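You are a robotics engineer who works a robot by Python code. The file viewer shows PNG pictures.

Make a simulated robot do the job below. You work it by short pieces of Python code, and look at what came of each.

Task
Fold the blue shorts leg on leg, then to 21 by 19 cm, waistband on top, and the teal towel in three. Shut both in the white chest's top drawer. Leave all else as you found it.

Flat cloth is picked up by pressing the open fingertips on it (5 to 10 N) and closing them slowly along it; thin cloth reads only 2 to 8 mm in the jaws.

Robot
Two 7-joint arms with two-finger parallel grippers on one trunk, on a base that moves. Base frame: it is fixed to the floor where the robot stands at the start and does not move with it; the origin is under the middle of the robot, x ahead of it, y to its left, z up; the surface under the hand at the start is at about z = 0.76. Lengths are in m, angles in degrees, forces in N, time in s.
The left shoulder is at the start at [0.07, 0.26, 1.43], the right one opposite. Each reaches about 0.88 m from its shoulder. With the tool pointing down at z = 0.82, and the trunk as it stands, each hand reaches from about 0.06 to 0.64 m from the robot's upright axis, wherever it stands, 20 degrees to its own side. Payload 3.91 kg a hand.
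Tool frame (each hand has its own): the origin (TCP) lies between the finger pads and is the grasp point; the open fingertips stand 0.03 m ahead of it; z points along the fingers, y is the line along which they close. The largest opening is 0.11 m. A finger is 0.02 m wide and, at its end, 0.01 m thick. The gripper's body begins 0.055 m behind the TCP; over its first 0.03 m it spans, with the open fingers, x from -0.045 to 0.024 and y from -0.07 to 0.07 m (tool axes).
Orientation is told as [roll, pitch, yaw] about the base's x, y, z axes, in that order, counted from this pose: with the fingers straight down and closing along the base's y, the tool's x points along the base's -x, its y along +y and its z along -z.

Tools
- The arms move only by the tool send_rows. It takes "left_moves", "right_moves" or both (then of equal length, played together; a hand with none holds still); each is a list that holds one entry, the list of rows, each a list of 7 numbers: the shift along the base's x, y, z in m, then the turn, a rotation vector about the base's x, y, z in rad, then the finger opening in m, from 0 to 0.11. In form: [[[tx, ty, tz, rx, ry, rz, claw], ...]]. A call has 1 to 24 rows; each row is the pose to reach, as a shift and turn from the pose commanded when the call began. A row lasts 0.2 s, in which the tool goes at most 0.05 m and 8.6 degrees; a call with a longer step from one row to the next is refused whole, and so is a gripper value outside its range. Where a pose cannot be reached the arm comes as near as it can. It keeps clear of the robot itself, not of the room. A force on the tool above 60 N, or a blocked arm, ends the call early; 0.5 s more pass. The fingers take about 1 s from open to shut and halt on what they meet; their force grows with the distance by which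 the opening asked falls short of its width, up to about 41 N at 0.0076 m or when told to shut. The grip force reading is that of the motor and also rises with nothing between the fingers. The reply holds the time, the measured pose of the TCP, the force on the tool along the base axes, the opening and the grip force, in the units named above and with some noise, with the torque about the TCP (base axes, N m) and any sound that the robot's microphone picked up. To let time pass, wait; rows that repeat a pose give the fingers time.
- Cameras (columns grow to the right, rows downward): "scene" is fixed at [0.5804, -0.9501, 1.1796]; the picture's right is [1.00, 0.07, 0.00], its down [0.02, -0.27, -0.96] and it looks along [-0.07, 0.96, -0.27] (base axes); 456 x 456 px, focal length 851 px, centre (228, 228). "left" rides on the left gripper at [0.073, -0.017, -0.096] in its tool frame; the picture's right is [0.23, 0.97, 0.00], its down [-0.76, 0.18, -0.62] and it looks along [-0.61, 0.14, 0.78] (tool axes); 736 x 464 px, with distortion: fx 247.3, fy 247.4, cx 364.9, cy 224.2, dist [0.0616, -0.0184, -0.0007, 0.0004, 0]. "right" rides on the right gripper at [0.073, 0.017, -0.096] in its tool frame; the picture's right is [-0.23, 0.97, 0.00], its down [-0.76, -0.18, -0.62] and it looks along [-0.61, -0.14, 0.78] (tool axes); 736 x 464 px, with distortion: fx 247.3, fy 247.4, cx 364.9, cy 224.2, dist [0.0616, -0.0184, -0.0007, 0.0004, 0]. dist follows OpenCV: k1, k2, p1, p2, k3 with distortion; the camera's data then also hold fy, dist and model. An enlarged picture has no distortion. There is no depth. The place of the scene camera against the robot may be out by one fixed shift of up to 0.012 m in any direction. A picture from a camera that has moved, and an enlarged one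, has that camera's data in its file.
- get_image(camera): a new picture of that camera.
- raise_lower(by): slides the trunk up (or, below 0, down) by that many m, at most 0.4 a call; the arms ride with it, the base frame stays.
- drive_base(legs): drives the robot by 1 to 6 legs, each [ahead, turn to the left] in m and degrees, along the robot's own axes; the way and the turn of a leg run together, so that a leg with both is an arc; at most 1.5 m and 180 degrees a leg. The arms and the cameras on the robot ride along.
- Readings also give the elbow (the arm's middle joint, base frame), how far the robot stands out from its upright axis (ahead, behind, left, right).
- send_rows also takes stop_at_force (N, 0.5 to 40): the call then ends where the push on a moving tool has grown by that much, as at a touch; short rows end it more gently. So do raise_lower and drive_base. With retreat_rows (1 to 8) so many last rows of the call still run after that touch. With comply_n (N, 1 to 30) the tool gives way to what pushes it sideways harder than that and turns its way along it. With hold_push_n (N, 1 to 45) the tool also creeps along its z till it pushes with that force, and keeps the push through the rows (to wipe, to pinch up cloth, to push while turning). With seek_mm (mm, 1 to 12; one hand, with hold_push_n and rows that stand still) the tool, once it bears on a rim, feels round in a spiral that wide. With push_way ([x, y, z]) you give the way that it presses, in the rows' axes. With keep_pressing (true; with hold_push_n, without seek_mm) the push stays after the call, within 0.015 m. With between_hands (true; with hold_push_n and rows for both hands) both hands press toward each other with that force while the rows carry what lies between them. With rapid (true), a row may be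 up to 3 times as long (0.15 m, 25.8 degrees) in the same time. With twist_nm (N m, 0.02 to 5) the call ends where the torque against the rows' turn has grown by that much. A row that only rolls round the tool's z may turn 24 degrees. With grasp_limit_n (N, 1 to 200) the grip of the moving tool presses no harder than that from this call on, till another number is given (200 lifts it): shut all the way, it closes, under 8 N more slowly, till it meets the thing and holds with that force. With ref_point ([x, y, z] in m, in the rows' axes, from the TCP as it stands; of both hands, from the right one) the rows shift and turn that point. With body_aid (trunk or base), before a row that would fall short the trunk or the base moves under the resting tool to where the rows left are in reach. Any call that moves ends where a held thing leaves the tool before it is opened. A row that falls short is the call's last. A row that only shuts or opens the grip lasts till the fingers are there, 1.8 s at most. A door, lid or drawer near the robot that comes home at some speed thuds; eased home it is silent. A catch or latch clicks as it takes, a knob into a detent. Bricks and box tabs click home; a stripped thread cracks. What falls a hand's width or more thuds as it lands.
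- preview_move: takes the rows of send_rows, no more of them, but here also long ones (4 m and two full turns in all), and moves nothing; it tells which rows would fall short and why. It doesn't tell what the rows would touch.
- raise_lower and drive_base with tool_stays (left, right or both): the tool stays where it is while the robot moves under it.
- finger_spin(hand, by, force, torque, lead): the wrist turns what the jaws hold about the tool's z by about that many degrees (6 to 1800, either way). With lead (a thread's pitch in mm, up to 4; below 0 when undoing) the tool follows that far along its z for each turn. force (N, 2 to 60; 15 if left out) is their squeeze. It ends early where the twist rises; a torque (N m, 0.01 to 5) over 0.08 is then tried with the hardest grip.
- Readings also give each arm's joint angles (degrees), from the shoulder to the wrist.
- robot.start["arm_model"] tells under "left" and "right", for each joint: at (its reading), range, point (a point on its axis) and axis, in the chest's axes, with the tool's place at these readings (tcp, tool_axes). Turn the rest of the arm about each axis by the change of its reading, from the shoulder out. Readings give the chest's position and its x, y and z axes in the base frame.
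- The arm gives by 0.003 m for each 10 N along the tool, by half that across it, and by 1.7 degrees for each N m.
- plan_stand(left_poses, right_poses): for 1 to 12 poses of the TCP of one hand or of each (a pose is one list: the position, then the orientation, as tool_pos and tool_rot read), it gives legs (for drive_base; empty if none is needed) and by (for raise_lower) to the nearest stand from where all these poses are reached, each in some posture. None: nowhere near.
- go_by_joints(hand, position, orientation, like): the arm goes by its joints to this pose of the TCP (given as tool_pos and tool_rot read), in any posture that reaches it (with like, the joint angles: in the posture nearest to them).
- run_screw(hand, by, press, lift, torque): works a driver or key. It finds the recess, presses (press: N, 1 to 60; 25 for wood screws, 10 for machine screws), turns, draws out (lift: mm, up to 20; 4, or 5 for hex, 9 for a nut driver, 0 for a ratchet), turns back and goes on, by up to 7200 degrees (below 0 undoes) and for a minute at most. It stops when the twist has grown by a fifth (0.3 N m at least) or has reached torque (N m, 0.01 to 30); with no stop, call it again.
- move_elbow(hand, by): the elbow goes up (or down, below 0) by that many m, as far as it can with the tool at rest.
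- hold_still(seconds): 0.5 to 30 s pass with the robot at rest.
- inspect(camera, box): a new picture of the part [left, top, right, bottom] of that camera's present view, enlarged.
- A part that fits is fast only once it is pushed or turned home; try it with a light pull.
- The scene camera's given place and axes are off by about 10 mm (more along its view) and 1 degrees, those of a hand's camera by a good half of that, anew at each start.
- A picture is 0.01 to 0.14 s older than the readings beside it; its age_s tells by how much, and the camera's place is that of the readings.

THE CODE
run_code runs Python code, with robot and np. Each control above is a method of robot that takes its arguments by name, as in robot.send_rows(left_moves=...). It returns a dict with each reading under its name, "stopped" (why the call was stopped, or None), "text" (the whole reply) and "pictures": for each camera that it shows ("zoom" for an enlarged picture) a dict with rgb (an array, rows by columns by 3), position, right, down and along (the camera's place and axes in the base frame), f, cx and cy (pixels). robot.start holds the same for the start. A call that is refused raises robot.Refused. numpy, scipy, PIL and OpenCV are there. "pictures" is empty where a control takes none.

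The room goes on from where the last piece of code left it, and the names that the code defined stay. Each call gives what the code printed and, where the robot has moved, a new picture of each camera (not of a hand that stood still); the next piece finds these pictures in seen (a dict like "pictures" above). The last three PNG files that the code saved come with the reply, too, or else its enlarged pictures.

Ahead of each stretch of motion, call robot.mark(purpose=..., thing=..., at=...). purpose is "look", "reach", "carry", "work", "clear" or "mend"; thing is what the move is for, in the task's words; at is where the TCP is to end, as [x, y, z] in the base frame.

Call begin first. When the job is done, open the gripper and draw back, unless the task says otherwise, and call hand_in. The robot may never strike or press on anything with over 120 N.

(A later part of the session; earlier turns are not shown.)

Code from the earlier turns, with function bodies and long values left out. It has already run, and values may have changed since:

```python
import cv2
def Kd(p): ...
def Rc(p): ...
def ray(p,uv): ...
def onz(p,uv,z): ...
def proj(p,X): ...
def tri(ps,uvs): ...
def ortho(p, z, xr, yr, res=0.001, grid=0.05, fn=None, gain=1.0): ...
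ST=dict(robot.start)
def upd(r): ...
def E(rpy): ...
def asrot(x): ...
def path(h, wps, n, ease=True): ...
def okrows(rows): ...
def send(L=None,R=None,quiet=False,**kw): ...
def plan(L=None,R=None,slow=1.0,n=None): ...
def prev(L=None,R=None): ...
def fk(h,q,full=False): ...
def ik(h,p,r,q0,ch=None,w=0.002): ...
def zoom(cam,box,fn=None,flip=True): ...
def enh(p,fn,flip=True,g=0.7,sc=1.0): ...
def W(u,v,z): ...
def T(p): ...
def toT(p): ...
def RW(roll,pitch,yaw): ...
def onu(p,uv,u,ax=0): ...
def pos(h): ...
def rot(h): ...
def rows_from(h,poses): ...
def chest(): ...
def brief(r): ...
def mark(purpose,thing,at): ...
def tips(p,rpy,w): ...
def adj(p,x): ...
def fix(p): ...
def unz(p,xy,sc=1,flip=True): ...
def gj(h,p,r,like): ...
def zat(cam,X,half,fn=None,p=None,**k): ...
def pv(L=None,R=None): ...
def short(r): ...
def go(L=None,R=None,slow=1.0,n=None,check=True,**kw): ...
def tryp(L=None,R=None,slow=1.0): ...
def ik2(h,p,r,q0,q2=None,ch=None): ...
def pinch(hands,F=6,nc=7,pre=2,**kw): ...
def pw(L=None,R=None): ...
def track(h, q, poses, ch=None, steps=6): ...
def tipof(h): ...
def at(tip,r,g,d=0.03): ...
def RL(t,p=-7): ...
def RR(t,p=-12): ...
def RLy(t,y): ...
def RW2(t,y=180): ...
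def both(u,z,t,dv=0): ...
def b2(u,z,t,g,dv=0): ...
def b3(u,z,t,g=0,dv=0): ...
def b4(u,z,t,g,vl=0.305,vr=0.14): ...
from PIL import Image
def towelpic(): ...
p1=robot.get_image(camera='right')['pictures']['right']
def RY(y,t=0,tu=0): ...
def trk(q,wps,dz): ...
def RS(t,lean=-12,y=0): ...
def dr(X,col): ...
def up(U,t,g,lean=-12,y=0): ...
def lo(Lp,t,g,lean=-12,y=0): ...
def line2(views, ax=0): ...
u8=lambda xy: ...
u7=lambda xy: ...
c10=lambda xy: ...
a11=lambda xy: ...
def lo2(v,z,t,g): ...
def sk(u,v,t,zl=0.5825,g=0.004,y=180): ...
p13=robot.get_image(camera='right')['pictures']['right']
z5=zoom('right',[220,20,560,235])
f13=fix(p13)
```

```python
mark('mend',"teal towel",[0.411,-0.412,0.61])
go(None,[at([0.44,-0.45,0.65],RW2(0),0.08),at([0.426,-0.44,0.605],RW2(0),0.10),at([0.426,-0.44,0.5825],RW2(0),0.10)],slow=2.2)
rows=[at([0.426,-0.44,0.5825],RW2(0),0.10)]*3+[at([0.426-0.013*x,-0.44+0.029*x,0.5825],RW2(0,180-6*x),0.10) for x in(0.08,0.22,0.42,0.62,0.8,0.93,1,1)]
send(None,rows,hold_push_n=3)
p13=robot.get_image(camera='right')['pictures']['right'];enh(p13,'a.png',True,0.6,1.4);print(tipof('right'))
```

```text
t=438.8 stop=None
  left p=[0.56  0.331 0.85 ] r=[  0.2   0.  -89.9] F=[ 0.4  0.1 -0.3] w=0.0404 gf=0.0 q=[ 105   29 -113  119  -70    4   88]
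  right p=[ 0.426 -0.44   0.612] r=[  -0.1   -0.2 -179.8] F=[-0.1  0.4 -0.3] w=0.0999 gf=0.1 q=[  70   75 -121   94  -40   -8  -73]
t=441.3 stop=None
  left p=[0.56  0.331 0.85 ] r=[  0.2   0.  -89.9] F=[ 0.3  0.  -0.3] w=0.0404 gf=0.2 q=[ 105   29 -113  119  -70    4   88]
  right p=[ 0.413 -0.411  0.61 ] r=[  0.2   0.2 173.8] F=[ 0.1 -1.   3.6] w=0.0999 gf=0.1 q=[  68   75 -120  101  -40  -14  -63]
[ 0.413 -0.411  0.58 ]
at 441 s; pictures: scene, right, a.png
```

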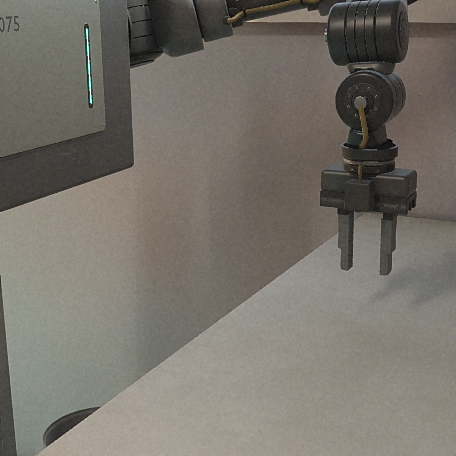

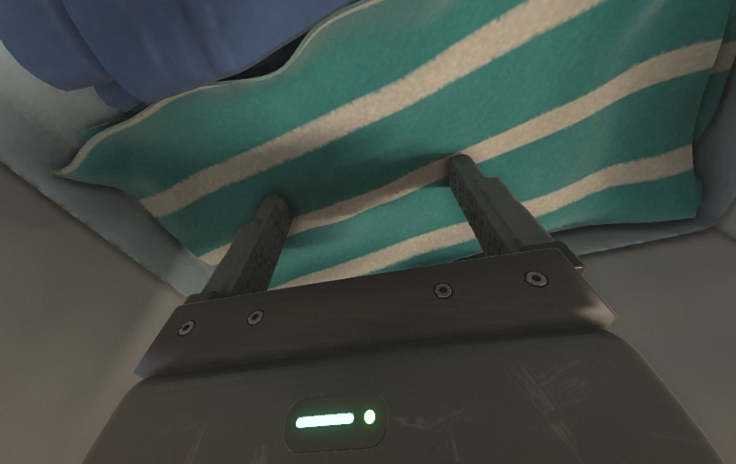

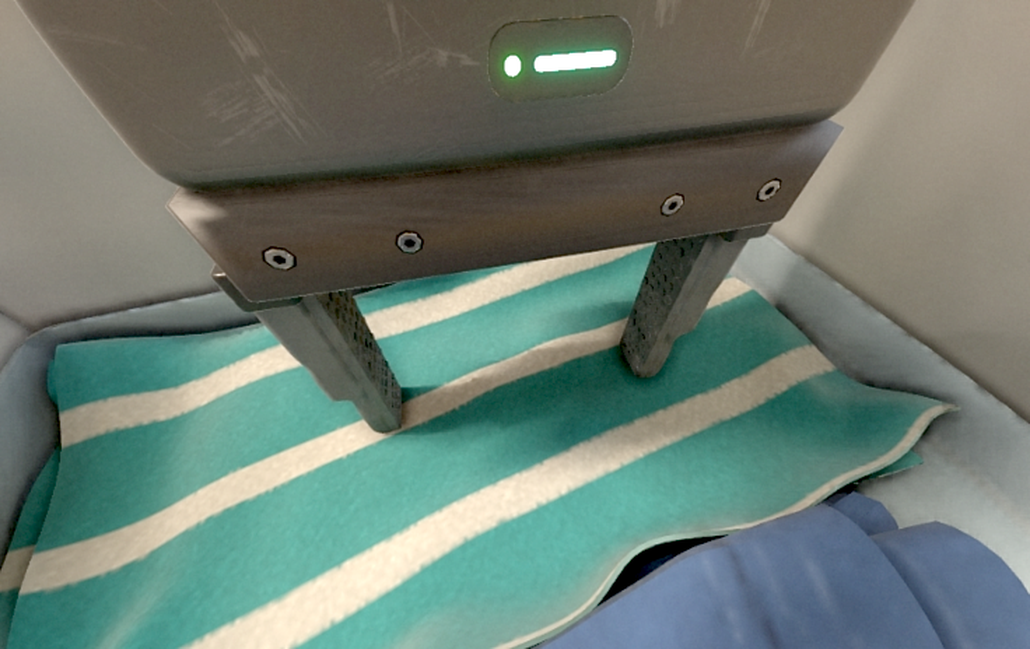

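```python
mark('clear',"teal towel",[0.48,-0.43,0.80])
go(None,[at([0.418,-0.413,0.63],RW2(0,174),0.09),at([0.48,-0.43,0.77],RY(172,0,-3),0.05)],slow=1.5)
p14=robot.get_image(camera='right')['pictures']['right']
z14=zoom('right',[220,0,560,225]);enh(z14,'b.png',True,0.6,1.5)
f14=fix(p14);ortho(f14,0.582,(0.30,0.60),(-0.62,-0.24),0.0004,0.02,'c.png',1.8)
```

```text
t=443.3 stop=None
  left p=[0.56  0.33  0.851] r=[  0.1   0.  -89.9] F=[ 0.1  0.5 -0.2] w=0.0404 gf=0.0 q=[ 105   29 -113  119  -70    4   88]
  right p=[ 0.479 -0.43   0.799] r=[ -0.4   3.2 172.2] F=[-0.1  0.2  0.1] w=0.0498 gf=0.0 q=[  90   84 -101  109  -77   -5  -58]
at 443 s; pictures: scene, right, b.png, c.png
```

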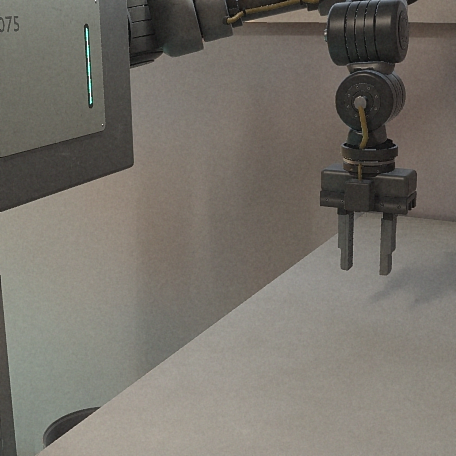

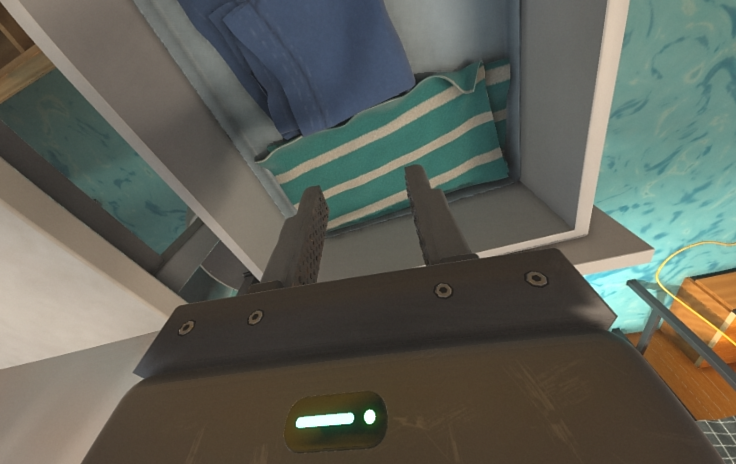

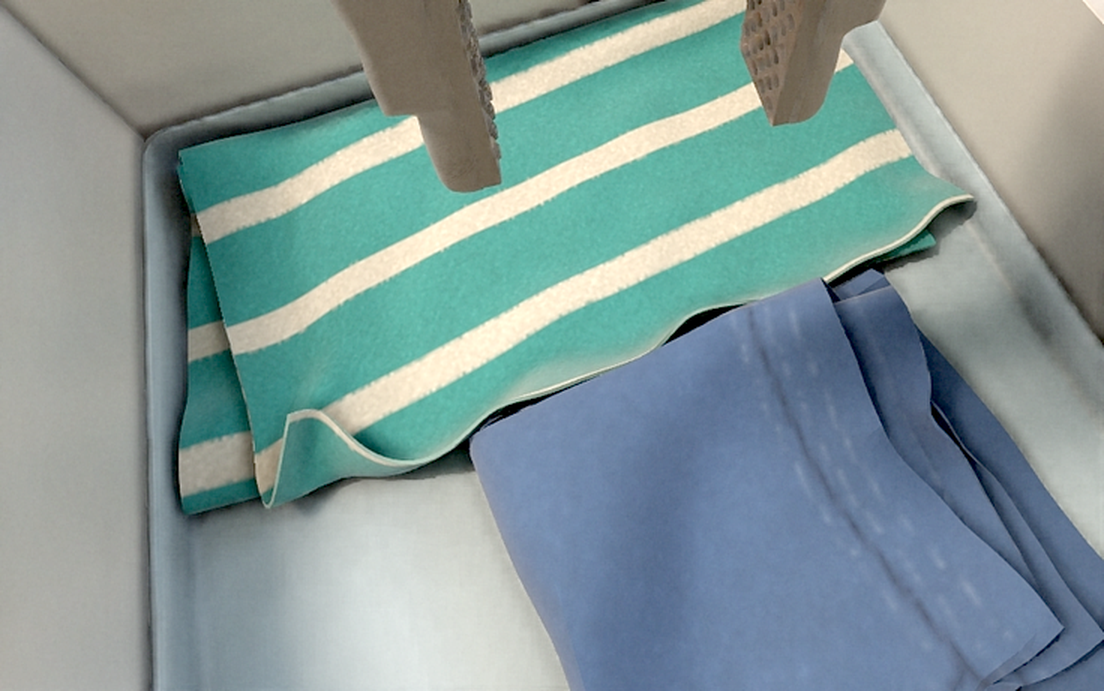

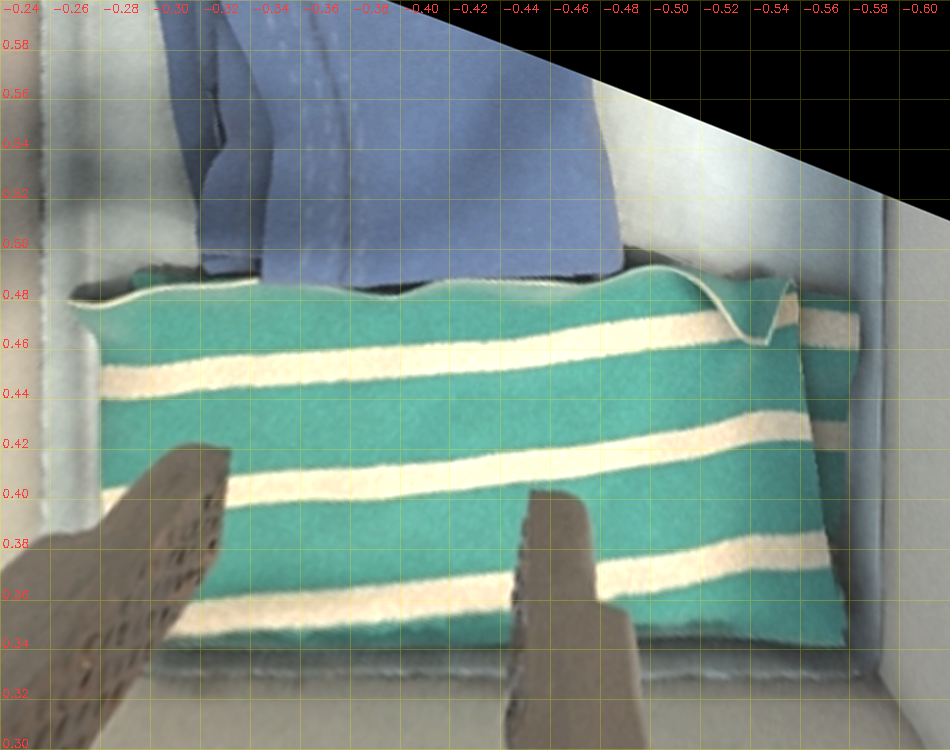

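```python
mark('mend',"teal towel",[0.505,-0.53,0.61])
go(None,[sk(0.455,-0.50,-10,0.66,0.02),sk(0.442,-0.535,-22,0.60),sk(0.448,-0.54,-23,0.587)],slow=1.6)
go(None,[sk(0.475,-0.541,-23,0.586),sk(0.497,-0.543,-23,0.583),sk(0.508,-0.544,-23,0.579)],n=8)
z5=zoom('right',[200,40,560,265]);enh(z5,'b.png',True,0.6,1.4)
```

```text
t=445.2 stop=None
  left p=[0.561 0.331 0.85 ] r=[  0.1   0.  -89.9] F=[0.4 0.5 0. ] w=0.0404 gf=0.0 q=[ 105   29 -113  119  -70    4   88]
  right p=[ 0.448 -0.529  0.619] r=[ 22.9  -0.1 179.7] F=[-0.3  0.7  0.4] w=0.0053 gf=0.1 q=[  69   71 -119   87  -48  -26  -72]
t=447.2 stop=None
  left p=[0.56  0.331 0.85 ] r=[  0.1   0.  -89.9] F=[ 0.1  0.6 -0.2] w=0.0404 gf=0.0 q=[ 105   29 -113  119  -70    4   88]
  right p=[ 0.508 -0.532  0.612] r=[  23.1   -0.  -179.9] F=[0.1 0.5 0.4] w=0.004 gf=0.0 q=[  68   63 -117   74  -49  -20  -74]
at 447 s; pictures: scene, right, b.png
```

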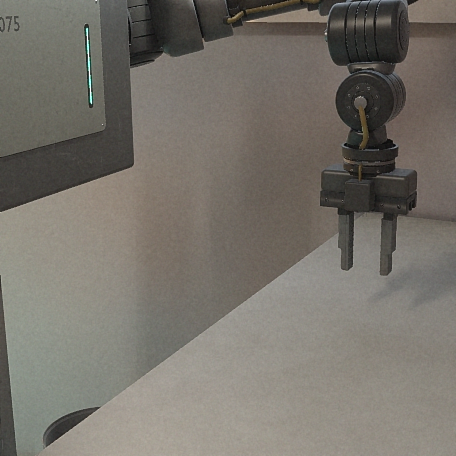

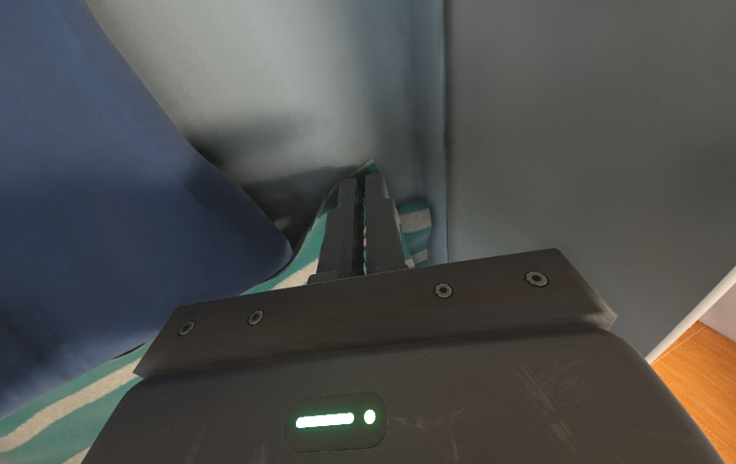

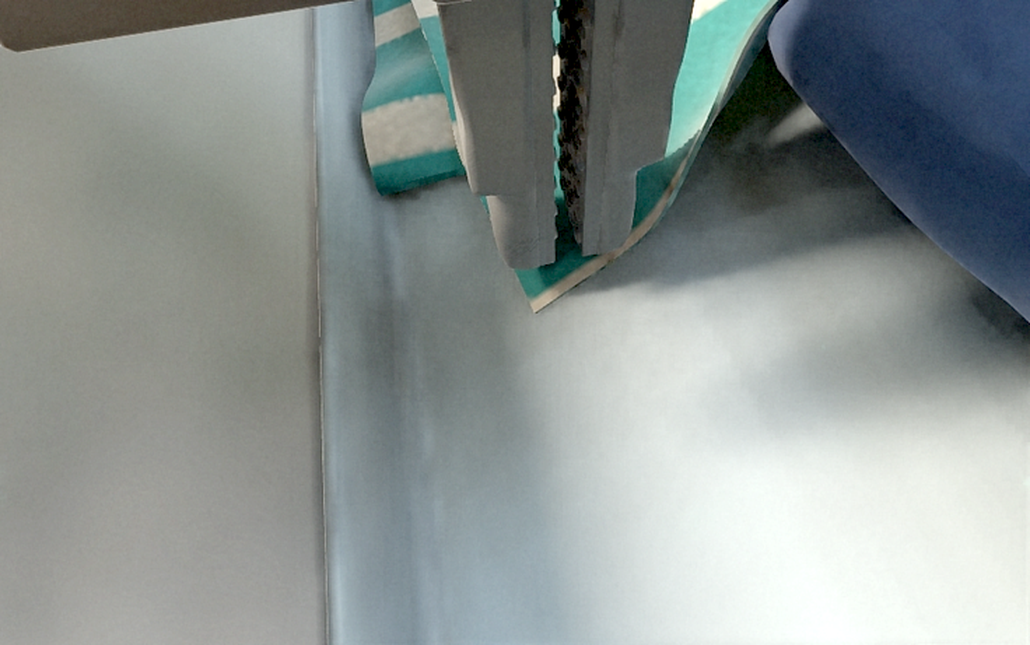

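```python
mark('clear',"teal towel",[0.49,-0.45,0.81])
go(None,[sk(0.508,-0.541,-21,0.605),at([0.505,-0.51,0.68],RW2(-8),0.02),at([0.49,-0.45,0.78],RY(140,0,-3),0.06)],slow=1.5)
p15=robot.get_image(camera='right')['pictures']['right']
z15=zoom('right',[200,0,560,235]);enh(z15,'b.png',True,0.6,1.5)
f15=fix(p15);ortho(f15,0.582,(0.30,0.72),(-0.62,-0.24),0.0005,0.02,'c.png',1.8)
```

```text
t=449.8 stop=None
  left p=[0.56  0.331 0.85 ] r=[  0.1   0.  -89.9] F=[0.4 0.1 0. ] w=0.0404 gf=0.0 q=[ 106   29 -113  119  -70    4   88]
  right p=[ 0.489 -0.45   0.81 ] r=[ -2.    2.2 139.8] F=[-0.   0.3  0. ] w=0.0601 gf=0.1 q=[  94   83 -103  104  -79   -2  -30]
at 450 s; pictures: scene, right, b.png, c.png
```

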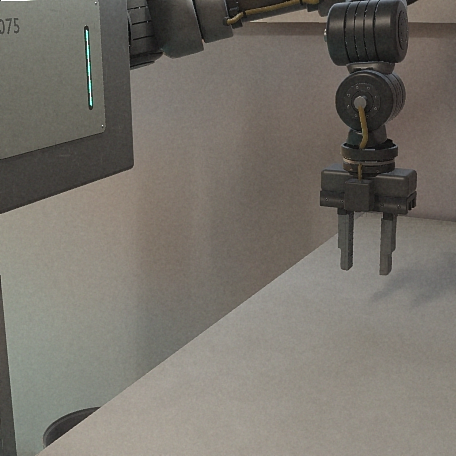

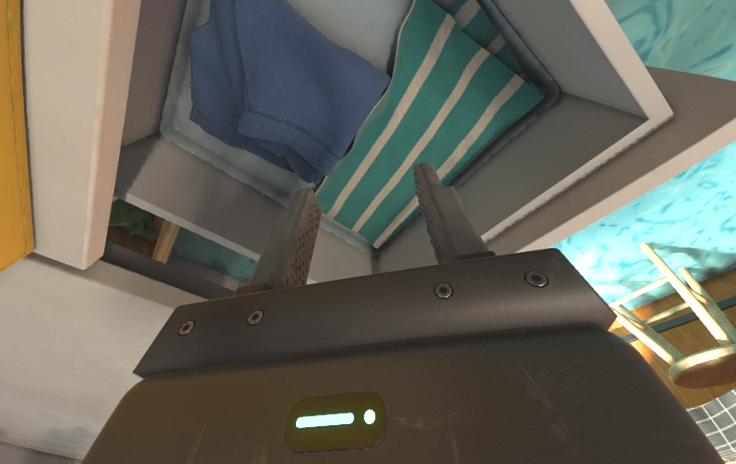

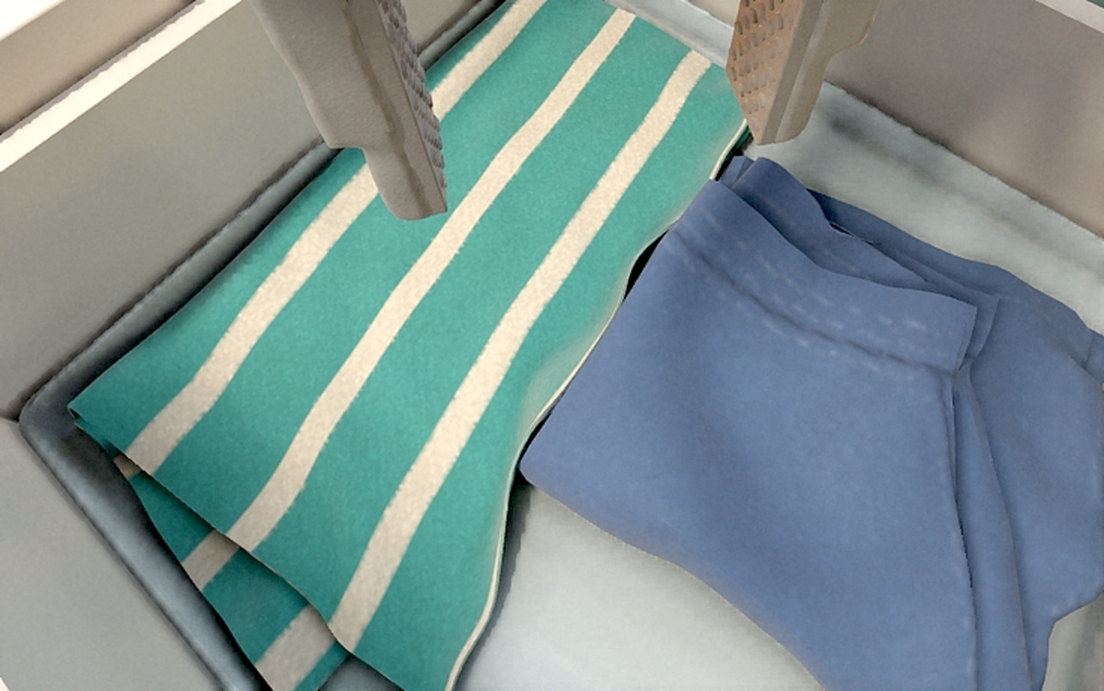

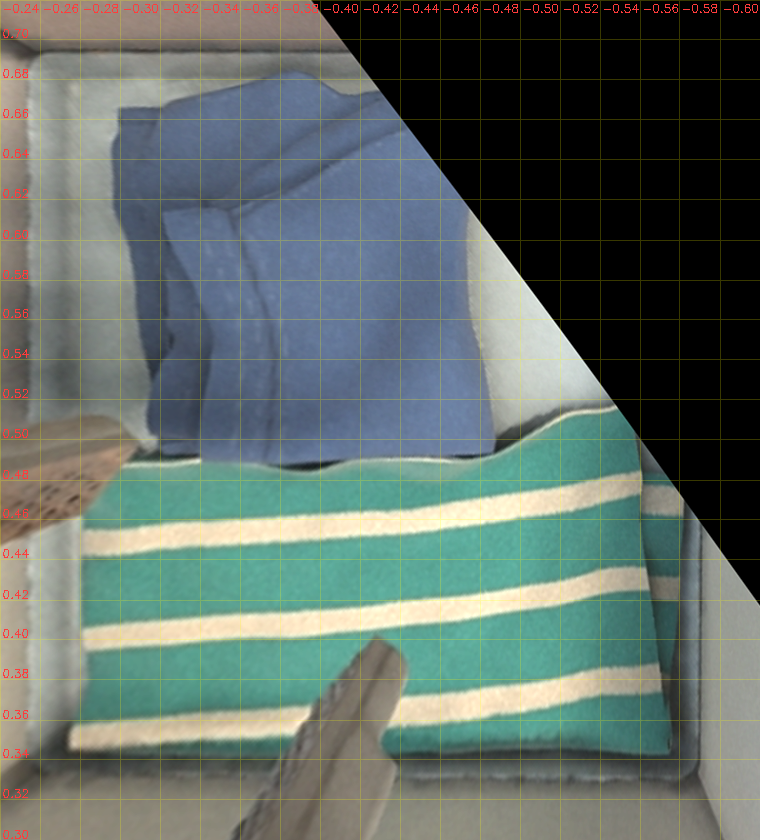

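```python
D1=[at([0.39,-0.46,0.785],RY(110,0,-15),0.03),at([0.29,-0.46,0.765],RR(-35,0),0.01),at([0.268,-0.44,0.715],RR(-52,0),0.0),at([0.285,-0.43,0.688],RR(-60,0),0.0)]
D2=[at([u,-0.43,0.688],RR(-60,0),0.0) for u in(0.35,0.45,0.55,0.65)]
tryp(None,D1);print(pv(None,D1+D2))
c_,A_=chest();q=trk(ST['right_joint angles'],D1+D2+[at([0.52,-0.43,0.72],RR(-55,0),0.04)],0)
```

```text
13 right hand would fall short: row 13 (row 13: joint 2, 3 at its end (1 is at the shoulder); short by 0.016 m and 3.0 degrees; another posture of the arm reaches the last pose; with body_aid the robot looks for a place from which the rows are in reach)
right hand would fall short: row 4, 5, 7, 8 (row 4: joint 2, 3 at its end (1 is at the shoulder); short by 0.013 m and 3.0 degrees; another posture of the arm reaches the last pose; with body_aid the robot looks for a place from which the rows are in reach)
   [ 0.39 -0.46  0.78] (array([  95.,  109., -103.,  123.,  -69.,   -9.,   -7.]), 0.0, array([ 0.09, -0.5 ,  1.1 ]))
   [ 0.29 -0.46  0.76] (array([ 103.,  143., -113.,  127.,  -50.,   -6.,  -22.]), 0.0, array([-0.1 , -0.39,  1.04]))
   [ 0.27 -0.44  0.72] (array([  97.,  147., -140.,  118.,   -9.,    9.,  -42.]), 0.0, array([-0.13, -0.36,  1.05]))
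   [ 0.28 -0.43  0.69] (array([ 104.,  147., -147.,  112.,   -5.,   15.,  -46.]), 0.006, array([-0.12, -0.36,  1.01]))
   [ 0.35 -0.43  0.69] (array([ 115.,  147., -147.,  113.,  -10.,    6.,  -46.]), 0.0, array([-0.09, -0.36,  0.96]))
   [ 0.45 -0.43  0.69] (array([ 133.,  145., -147.,  111.,  -22.,   -6.,  -45.]), 0.0, array([-0.03, -0.37,  0.89]))
   [ 0.55 -0.43  0.69] (array([ 156.,  147., -147.,  104.,  -38.,  -16.,  -48.]), 0.002, array([ 0.07, -0.35,  0.82]))
   [ 0.65 -0.43  0.69] (array([ 170.,  147., -147.,   94.,  -47.,  -17.,  -52.]), 0.039, array([ 0.15, -0.35,  0.81]))
   [ 0.52 -0.43  0.72] (array([ 153.,  147., -138.,  112.,  -50.,  -22.,  -39.]), 0.0, array([ 0.06, -0.36,  0.83]))
at 450 s; pictures: scene
```

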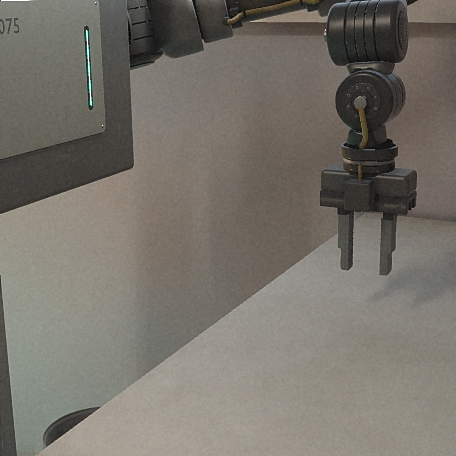

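```python
for dz in(0.10,0.14):
    print(dz)
    D1=[at([0.41,-0.45,0.80],RY(110,0,-12),0.03),at([0.30,-0.45,0.765],RR(-30,0),0.01),at([0.27,-0.44,0.72],RR(-45,0),0.0),at([0.285,-0.43,0.69],RR(-52,0),0.0)]
    D2=[at([u,-0.43,0.69],RR(t,0),0.0) for u,t in((0.35,-54),(0.45,-56),(0.55,-58),(0.65,-60))]
    q=trk(ST['right_joint angles'],D1+D2+[at([0.52,-0.43,0.74],RR(-55,0),0.04)],dz)
```

```text
0.1
   [ 0.41 -0.45  0.8 ] (array([  85.,   98., -115.,  115.,  -50.,  -15.,   -8.]), 0.0, array([ 0.15, -0.51,  1.2 ]))
   [ 0.3  -0.45  0.76] (array([  75.,  114., -142.,  119.,    4.,  -12.,  -19.]), 0.0, array([ 0.04, -0.49,  1.22]))
   [ 0.27 -0.44  0.72] (array([  23.,   78., -146.,  101.,   82.,  -14.,  -16.]), 0.0, array([ 0.19, -0.5 ,  1.11]))
   [ 0.28 -0.43  0.69] (array([   3.,   71., -123.,   91.,   84.,  -12.,  -16.]), 0.0, array([ 0.17, -0.48,  1.07]))
   [ 0.35 -0.43  0.69] (array([  11.,   73., -121.,   93.,   75.,  -13.,  -15.]), 0.0, array([ 0.19, -0.49,  1.08]))
   [ 0.45 -0.43  0.69] (array([  23.,   73., -116.,   92.,   61.,  -15.,  -11.]), 0.0, array([ 0.22, -0.49,  1.08]))
   [ 0.55 -0.43  0.69] (array([  33.,   69., -112.,   85.,   47.,  -15.,   -5.]), 0.0, array([ 0.25, -0.48,  1.07]))
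   [ 0.65 -0.43  0.69] (array([  40.,   62., -108.,   72.,   36.,  -13.,    1.]), 0.0, array([ 0.3 , -0.45,  1.05]))
   [ 0.52 -0.43  0.74] (array([  36.,   79., -113.,  100.,   43.,  -17.,  -10.]), 0.0, array([ 0.22, -0.5 ,  1.13]))
0.14
   [ 0.41 -0.45  0.8 ] (array([  79.,   93., -119.,  111.,  -39.,  -15.,  -10.]), 0.0, array([ 0.18, -0.51,  1.24]))
   [ 0.3  -0.45  0.76] (array([  59.,   97., -147.,  112.,   29.,  -14.,  -14.]), 0.0, array([ 0.14, -0.51,  1.25]))
   [ 0.27 -0.44  0.72] (array([  18.,   71., -144.,   92.,   83.,  -17.,  -11.]), 0.0, array([ 0.2 , -0.49,  1.11]))
   [ 0.28 -0.43  0.69] (array([   3.,   65., -125.,   81.,   84.,  -16.,  -10.]), 0.0, array([ 0.17, -0.47,  1.07]))
   [ 0.35 -0.43  0.69] (array([  11.,   66., -123.,   82.,   77.,  -16.,   -9.]), 0.0, array([ 0.19, -0.47,  1.08]))
   [ 0.45 -0.43  0.69] (array([  23.,   66., -120.,   81.,   63.,  -16.,   -5.]), 0.0, array([ 0.23, -0.47,  1.09]))
   [ 0.55 -0.43  0.69] (array([  32.,   63., -117.,   74.,   51.,  -15.,    1.]), 0.0, array([ 0.27, -0.46,  1.08]))
   [ 0.65 -0.43  0.69] (array([  38.,   55., -113.,   61.,   41.,  -11.,    8.]), 0.0, array([ 0.31, -0.43,  1.06]))
   [ 0.52 -0.43  0.74] (array([  37.,   73., -119.,   91.,   48.,  -17.,   -6.]), 0.0, array([ 0.25, -0.49,  1.14]))
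at 450 s; pictures: none, as the robot has not moved
```

```python
mark('reach',"white chest's top drawer",[0.272,-0.43,0.718])
brief(upd(robot.raise_lower(by=0.16)))
p16=robot.get_image(camera='right')['pictures']['right'];f16=fix(p16);ortho(f16,0.582,(0.30,0.72),(-0.62,-0.24),0.0005,0.02,'c.png',1.8)
D1=[at([0.40,-0.445,0.84],RY(112,0,-10),0.03),at([0.29,-0.44,0.77],RR(-20,0),0.01),at([0.272,-0.435,0.725],RR(-24,0),0.0),at([0.284,-0.43,0.69],RR(-26,0),0.0)]
D2=[at([u,-0.43,0.69],RR(t,0),0.0) for u,t in((0.35,-32),(0.45,-43),(0.55,-54),(0.65,-60))]
print(pv(None,D1+D2))
c_,A_=chest();q=trk(ST['right_joint angles'],D1+D2,0)
if tryp(None,D1+D2): go(None,D1,slow=1.3)
```

```text
t=452.5 stop=None
  left p=[0.561 0.33  1.009] r=[  0.1   0.  -89.9] F=[0.7 0.5 0. ] w=0.0404 gf=0.1 q=[ 105   29 -114  119  -69    4   88]
  right p=[ 0.489 -0.45   0.969] r=[ -1.9   2.1 139.9] F=[-0.1  0.2 -0.4] w=0.0601 gf=0.1 q=[  95   83 -104  104  -78   -2  -30]
every row is in reach
   [ 0.4  -0.44  0.84] (array([  83.,   95., -119.,  114.,  -46.,  -16.,  -10.]), 0.0, array([ 0.17, -0.51,  1.26]))
   [ 0.29 -0.44  0.77] (array([  70.,   99., -147.,  114.,    7.,  -18.,  -10.]), 0.0, array([ 0.13, -0.51,  1.27]))
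   [ 0.27 -0.44  0.72] (array([  45.,   83., -147.,  106.,   38.,  -19.,   -7.]), 0.0, array([ 0.2 , -0.51,  1.21]))
   [ 0.28 -0.43  0.69] (array([  39.,   75., -146.,   99.,   45.,  -21.,   -3.]), 0.0, array([ 0.23, -0.5 ,  1.17]))
   [ 0.35 -0.43  0.69] (array([  42.,   73., -144.,   96.,   44.,  -21.,   -1.]), 0.0, array([ 0.24, -0.49,  1.16]))
   [ 0.45 -0.43  0.69] (array([  43.,   67., -139.,   86.,   48.,  -21.,    3.]), 0.0, array([ 0.27, -0.47,  1.14]))
   [ 0.55 -0.43  0.69] (array([  41.,   59., -134.,   71.,   51.,  -20.,   10.]), 0.0, array([ 0.3 , -0.44,  1.1 ]))
   [ 0.65 -0.43  0.69] (array([  41.,   49., -128.,   52.,   46.,  -15.,   19.]), 0.0, array([ 0.34, -0.4 ,  1.06]))
21 every row is in reach
t=455.1 stop=None
  left p=[0.561 0.33  1.01 ] r=[  0.1   0.  -89.9] F=[-0.   0.1 -0.2] w=0.0404 gf=0.0 q=[ 106   29 -114  119  -69    4   88]
  right p=[ 0.27  -0.429  0.717] r=[-26.1   0.3  90.1] F=[-0.1 -0.   0.3] w=0.0 gf=31.4 q=[  28   78 -131   99   41  -20   -6]
at 455 s; pictures: scene, right, left, c.png
```

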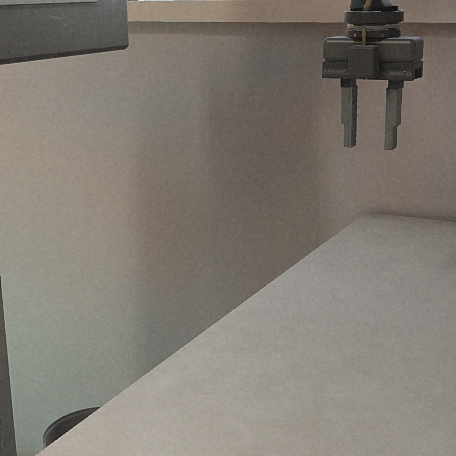

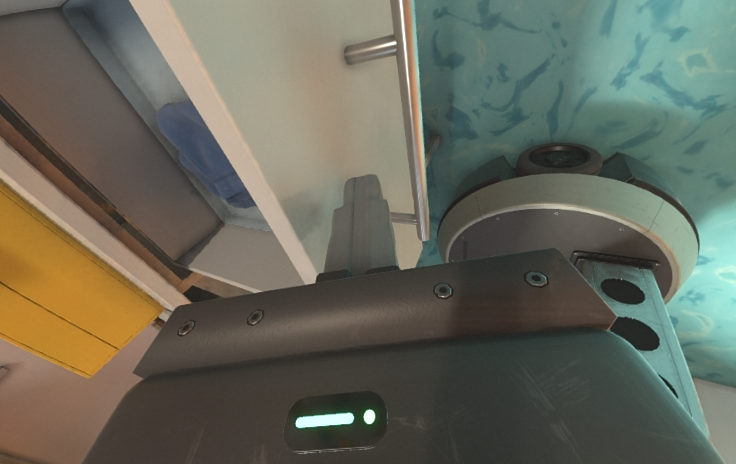

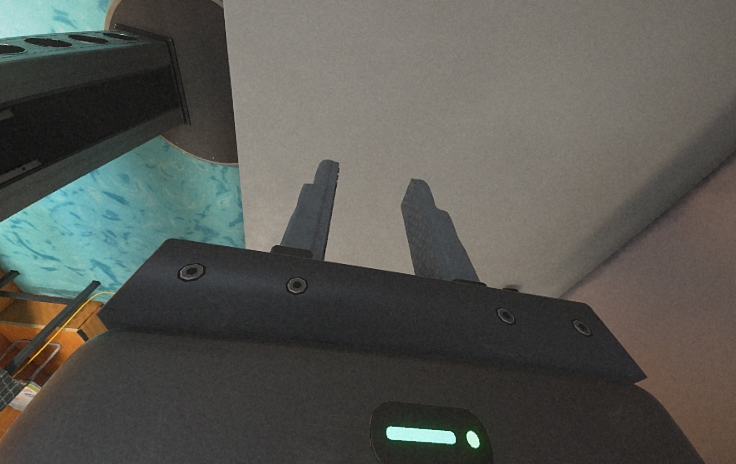

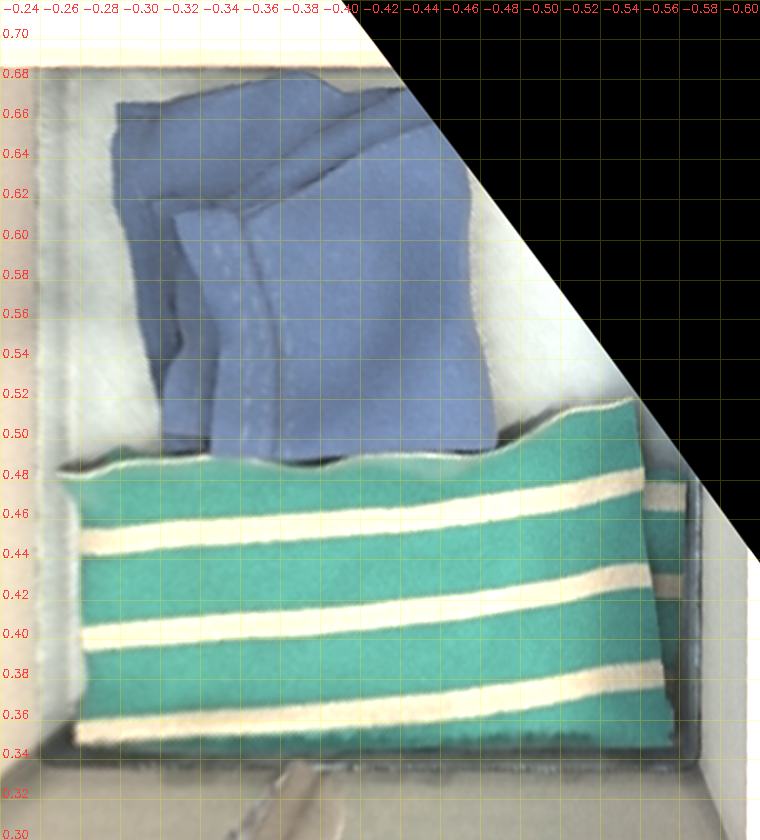

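```python
mark('work',"white chest's top drawer",[0.617,-0.43,0.705])
D2=[at([u,-0.43,0.69],RR(t,0),0.0) for u,t in((0.35,-32),(0.45,-43),(0.55,-54),(0.615,-59))]
us=[0.289,0.294,0.30,0.308,0.319,0.333,0.35,0.37,0.39,0.41,0.43,0.45,0.47,0.49,0.51,0.53,0.55,0.568,0.584,0.597,0.607,0.614,0.618]
rows=[at([u,-0.43,0.69],RR(np.interp(u,[0.284,0.35,0.45,0.55,0.618],[-26,-32,-43,-54,-59]),0),0.0) for u in us]
print(pw(None,rows))
r=send(None,rows);print(tipof('right'))
```

```text
ok
t=459.9 stop=None
  left p=[0.559 0.33  1.011] r=[  0.2   0.  -89.9] F=[0.2 0.2 0. ] w=0.0404 gf=0.2 q=[ 106   29 -114  119  -69    4   88]
  right p=[ 0.584 -0.432  0.703] r=[-58.   -0.3  89.8] F=[-16.   0.  -1.] w=0.0 gf=32.0 q=[  31   56 -107   61   42  -10    5]
[ 0.609 -0.432  0.688]
at 460 s; pictures: scene, right
```

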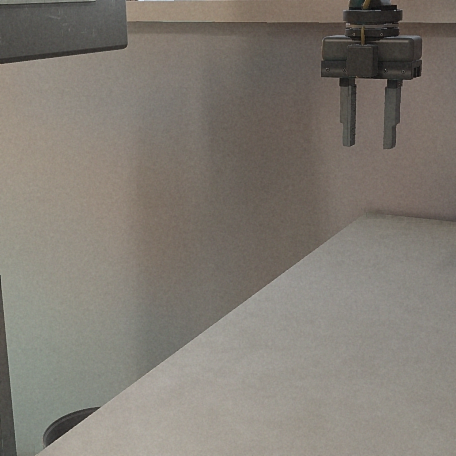

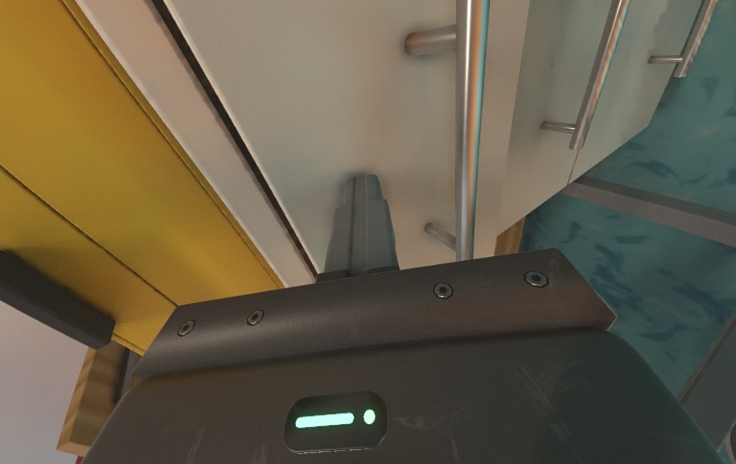

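```python
p0=pos('right');r0=rot('right')
r=send(None,[(p0+[d,0,0],r0,0.0) for d in np.arange(1,13)*0.004],stop_at_force=10);print(tipof('right'))
z5=zoom('right',[400,0,700,300]);enh(z5,'a.png',True,0.7,1.3)
```

```text
t=462.6 stop=stopped in row 11 (right hand): the force on the tool changed by as much as was asked; the commanded pose now lies on the row's line, as far along as the tool got
  left p=[0.559 0.331 1.011] r=[  0.2   0.  -89.8] F=[-0.1  0.3  0.4] w=0.0404 gf=0.1 q=[ 106   29 -114  119  -69    4   88]
  right p=[ 0.618 -0.432  0.703] r=[-57.9  -0.2  89.8] F=[-5.1 -0.8  1.3] w=0.0 gf=31.7 q=[  33   53 -105   55   37   -7    7]
  heard: click
[ 0.643 -0.432  0.687]
at 463 s; pictures: scene, right, a.png
```

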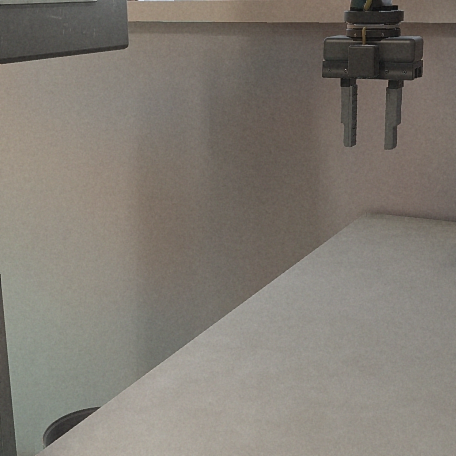

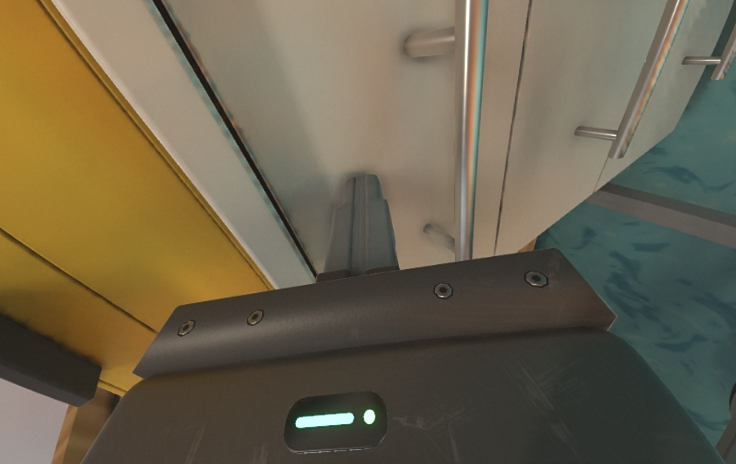

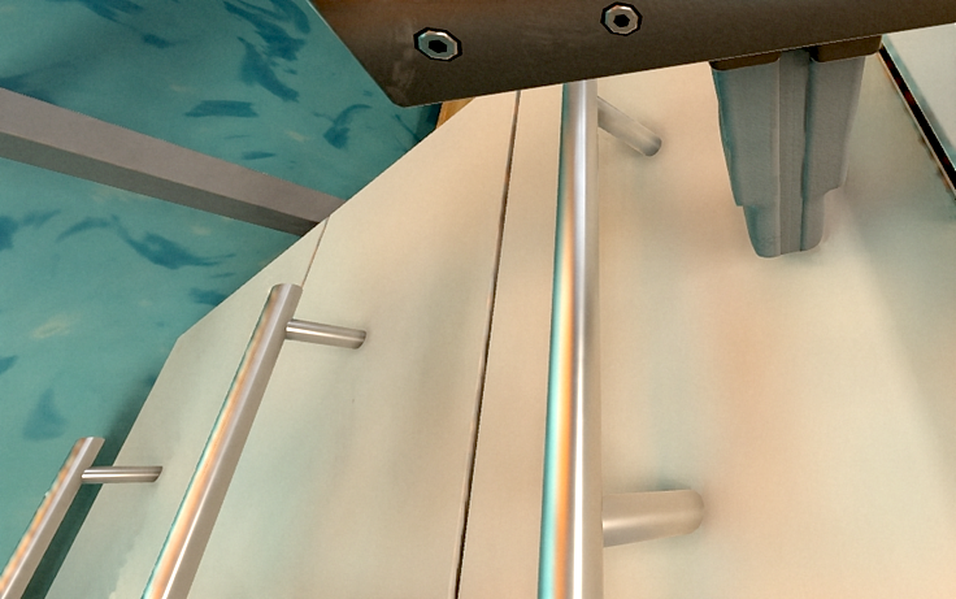

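```python
mark('clear',"white chest's top drawer",[0.475,-0.41,0.757])
go(None,[at([0.60,-0.428,0.70],RR(-57,0),0.008),at([0.50,-0.41,0.74],RR(-55,0),0.05)],slow=1.6)
p17=robot.get_image(camera='right')['pictures']['right']
g=lambda p:cv2.cvtColor(np.ascontiguousarray(p['rgb']),cv2.COLOR_RGB2GRAY)
Image.fromarray(np.dstack([g(p1),g(p17),g(p17)])).resize((1104,696)).save('a.png')
pl=robot.get_image(camera='left')['pictures']['left']
```

```text
t=464.6 stop=None
  left p=[0.56  0.331 1.011] r=[  0.2   0.  -89.9] F=[ 0.4  0.1 -0.3] w=0.0404 gf=0.1 q=[ 106   29 -114  119  -69    4   88]
  right p=[ 0.477 -0.41   0.757] r=[-55.1   0.1  89.9] F=[-0.7 -0.4  0.9] w=0.0496 gf=0.0 q=[  27   70 -111   90   51  -18  -10]
at 465 s; pictures: scene, right, a.png
```

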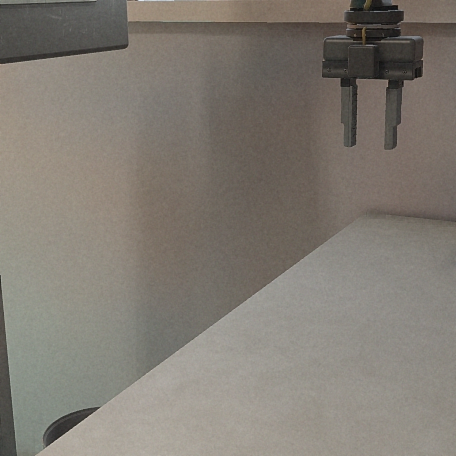

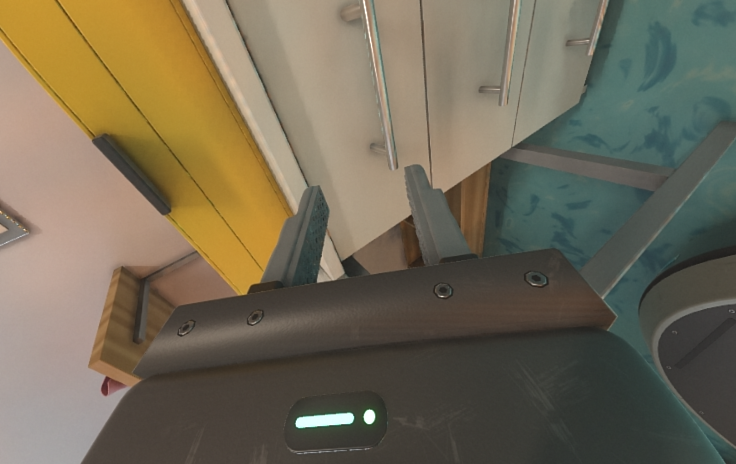

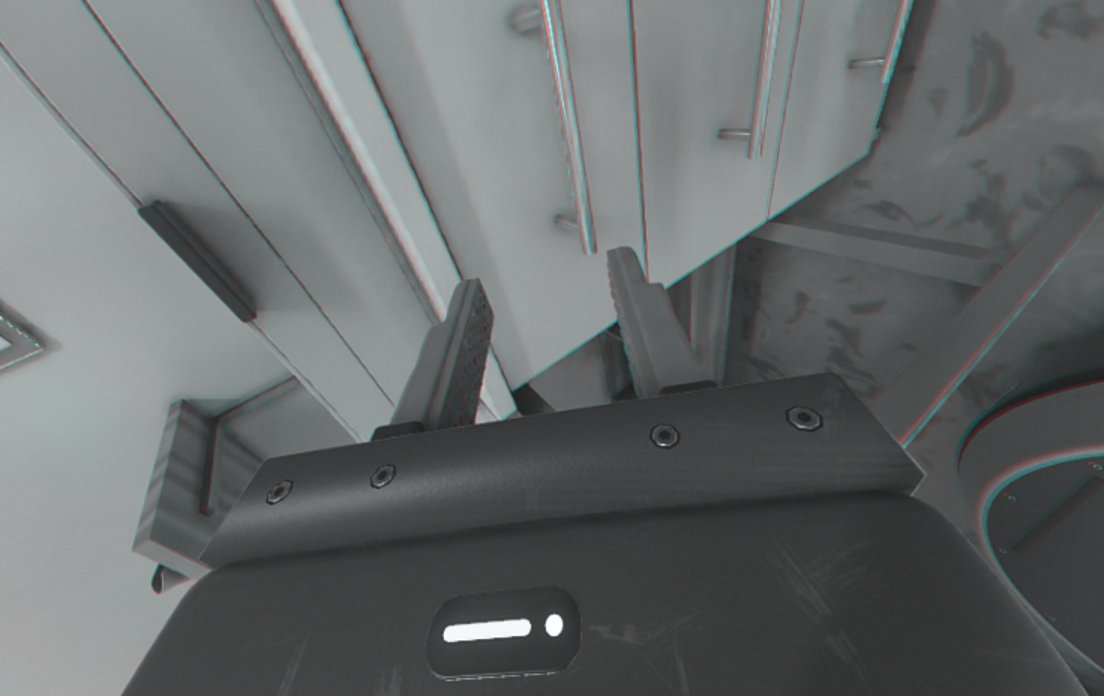

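Request:
hand_in()

```text
Handed in.
```

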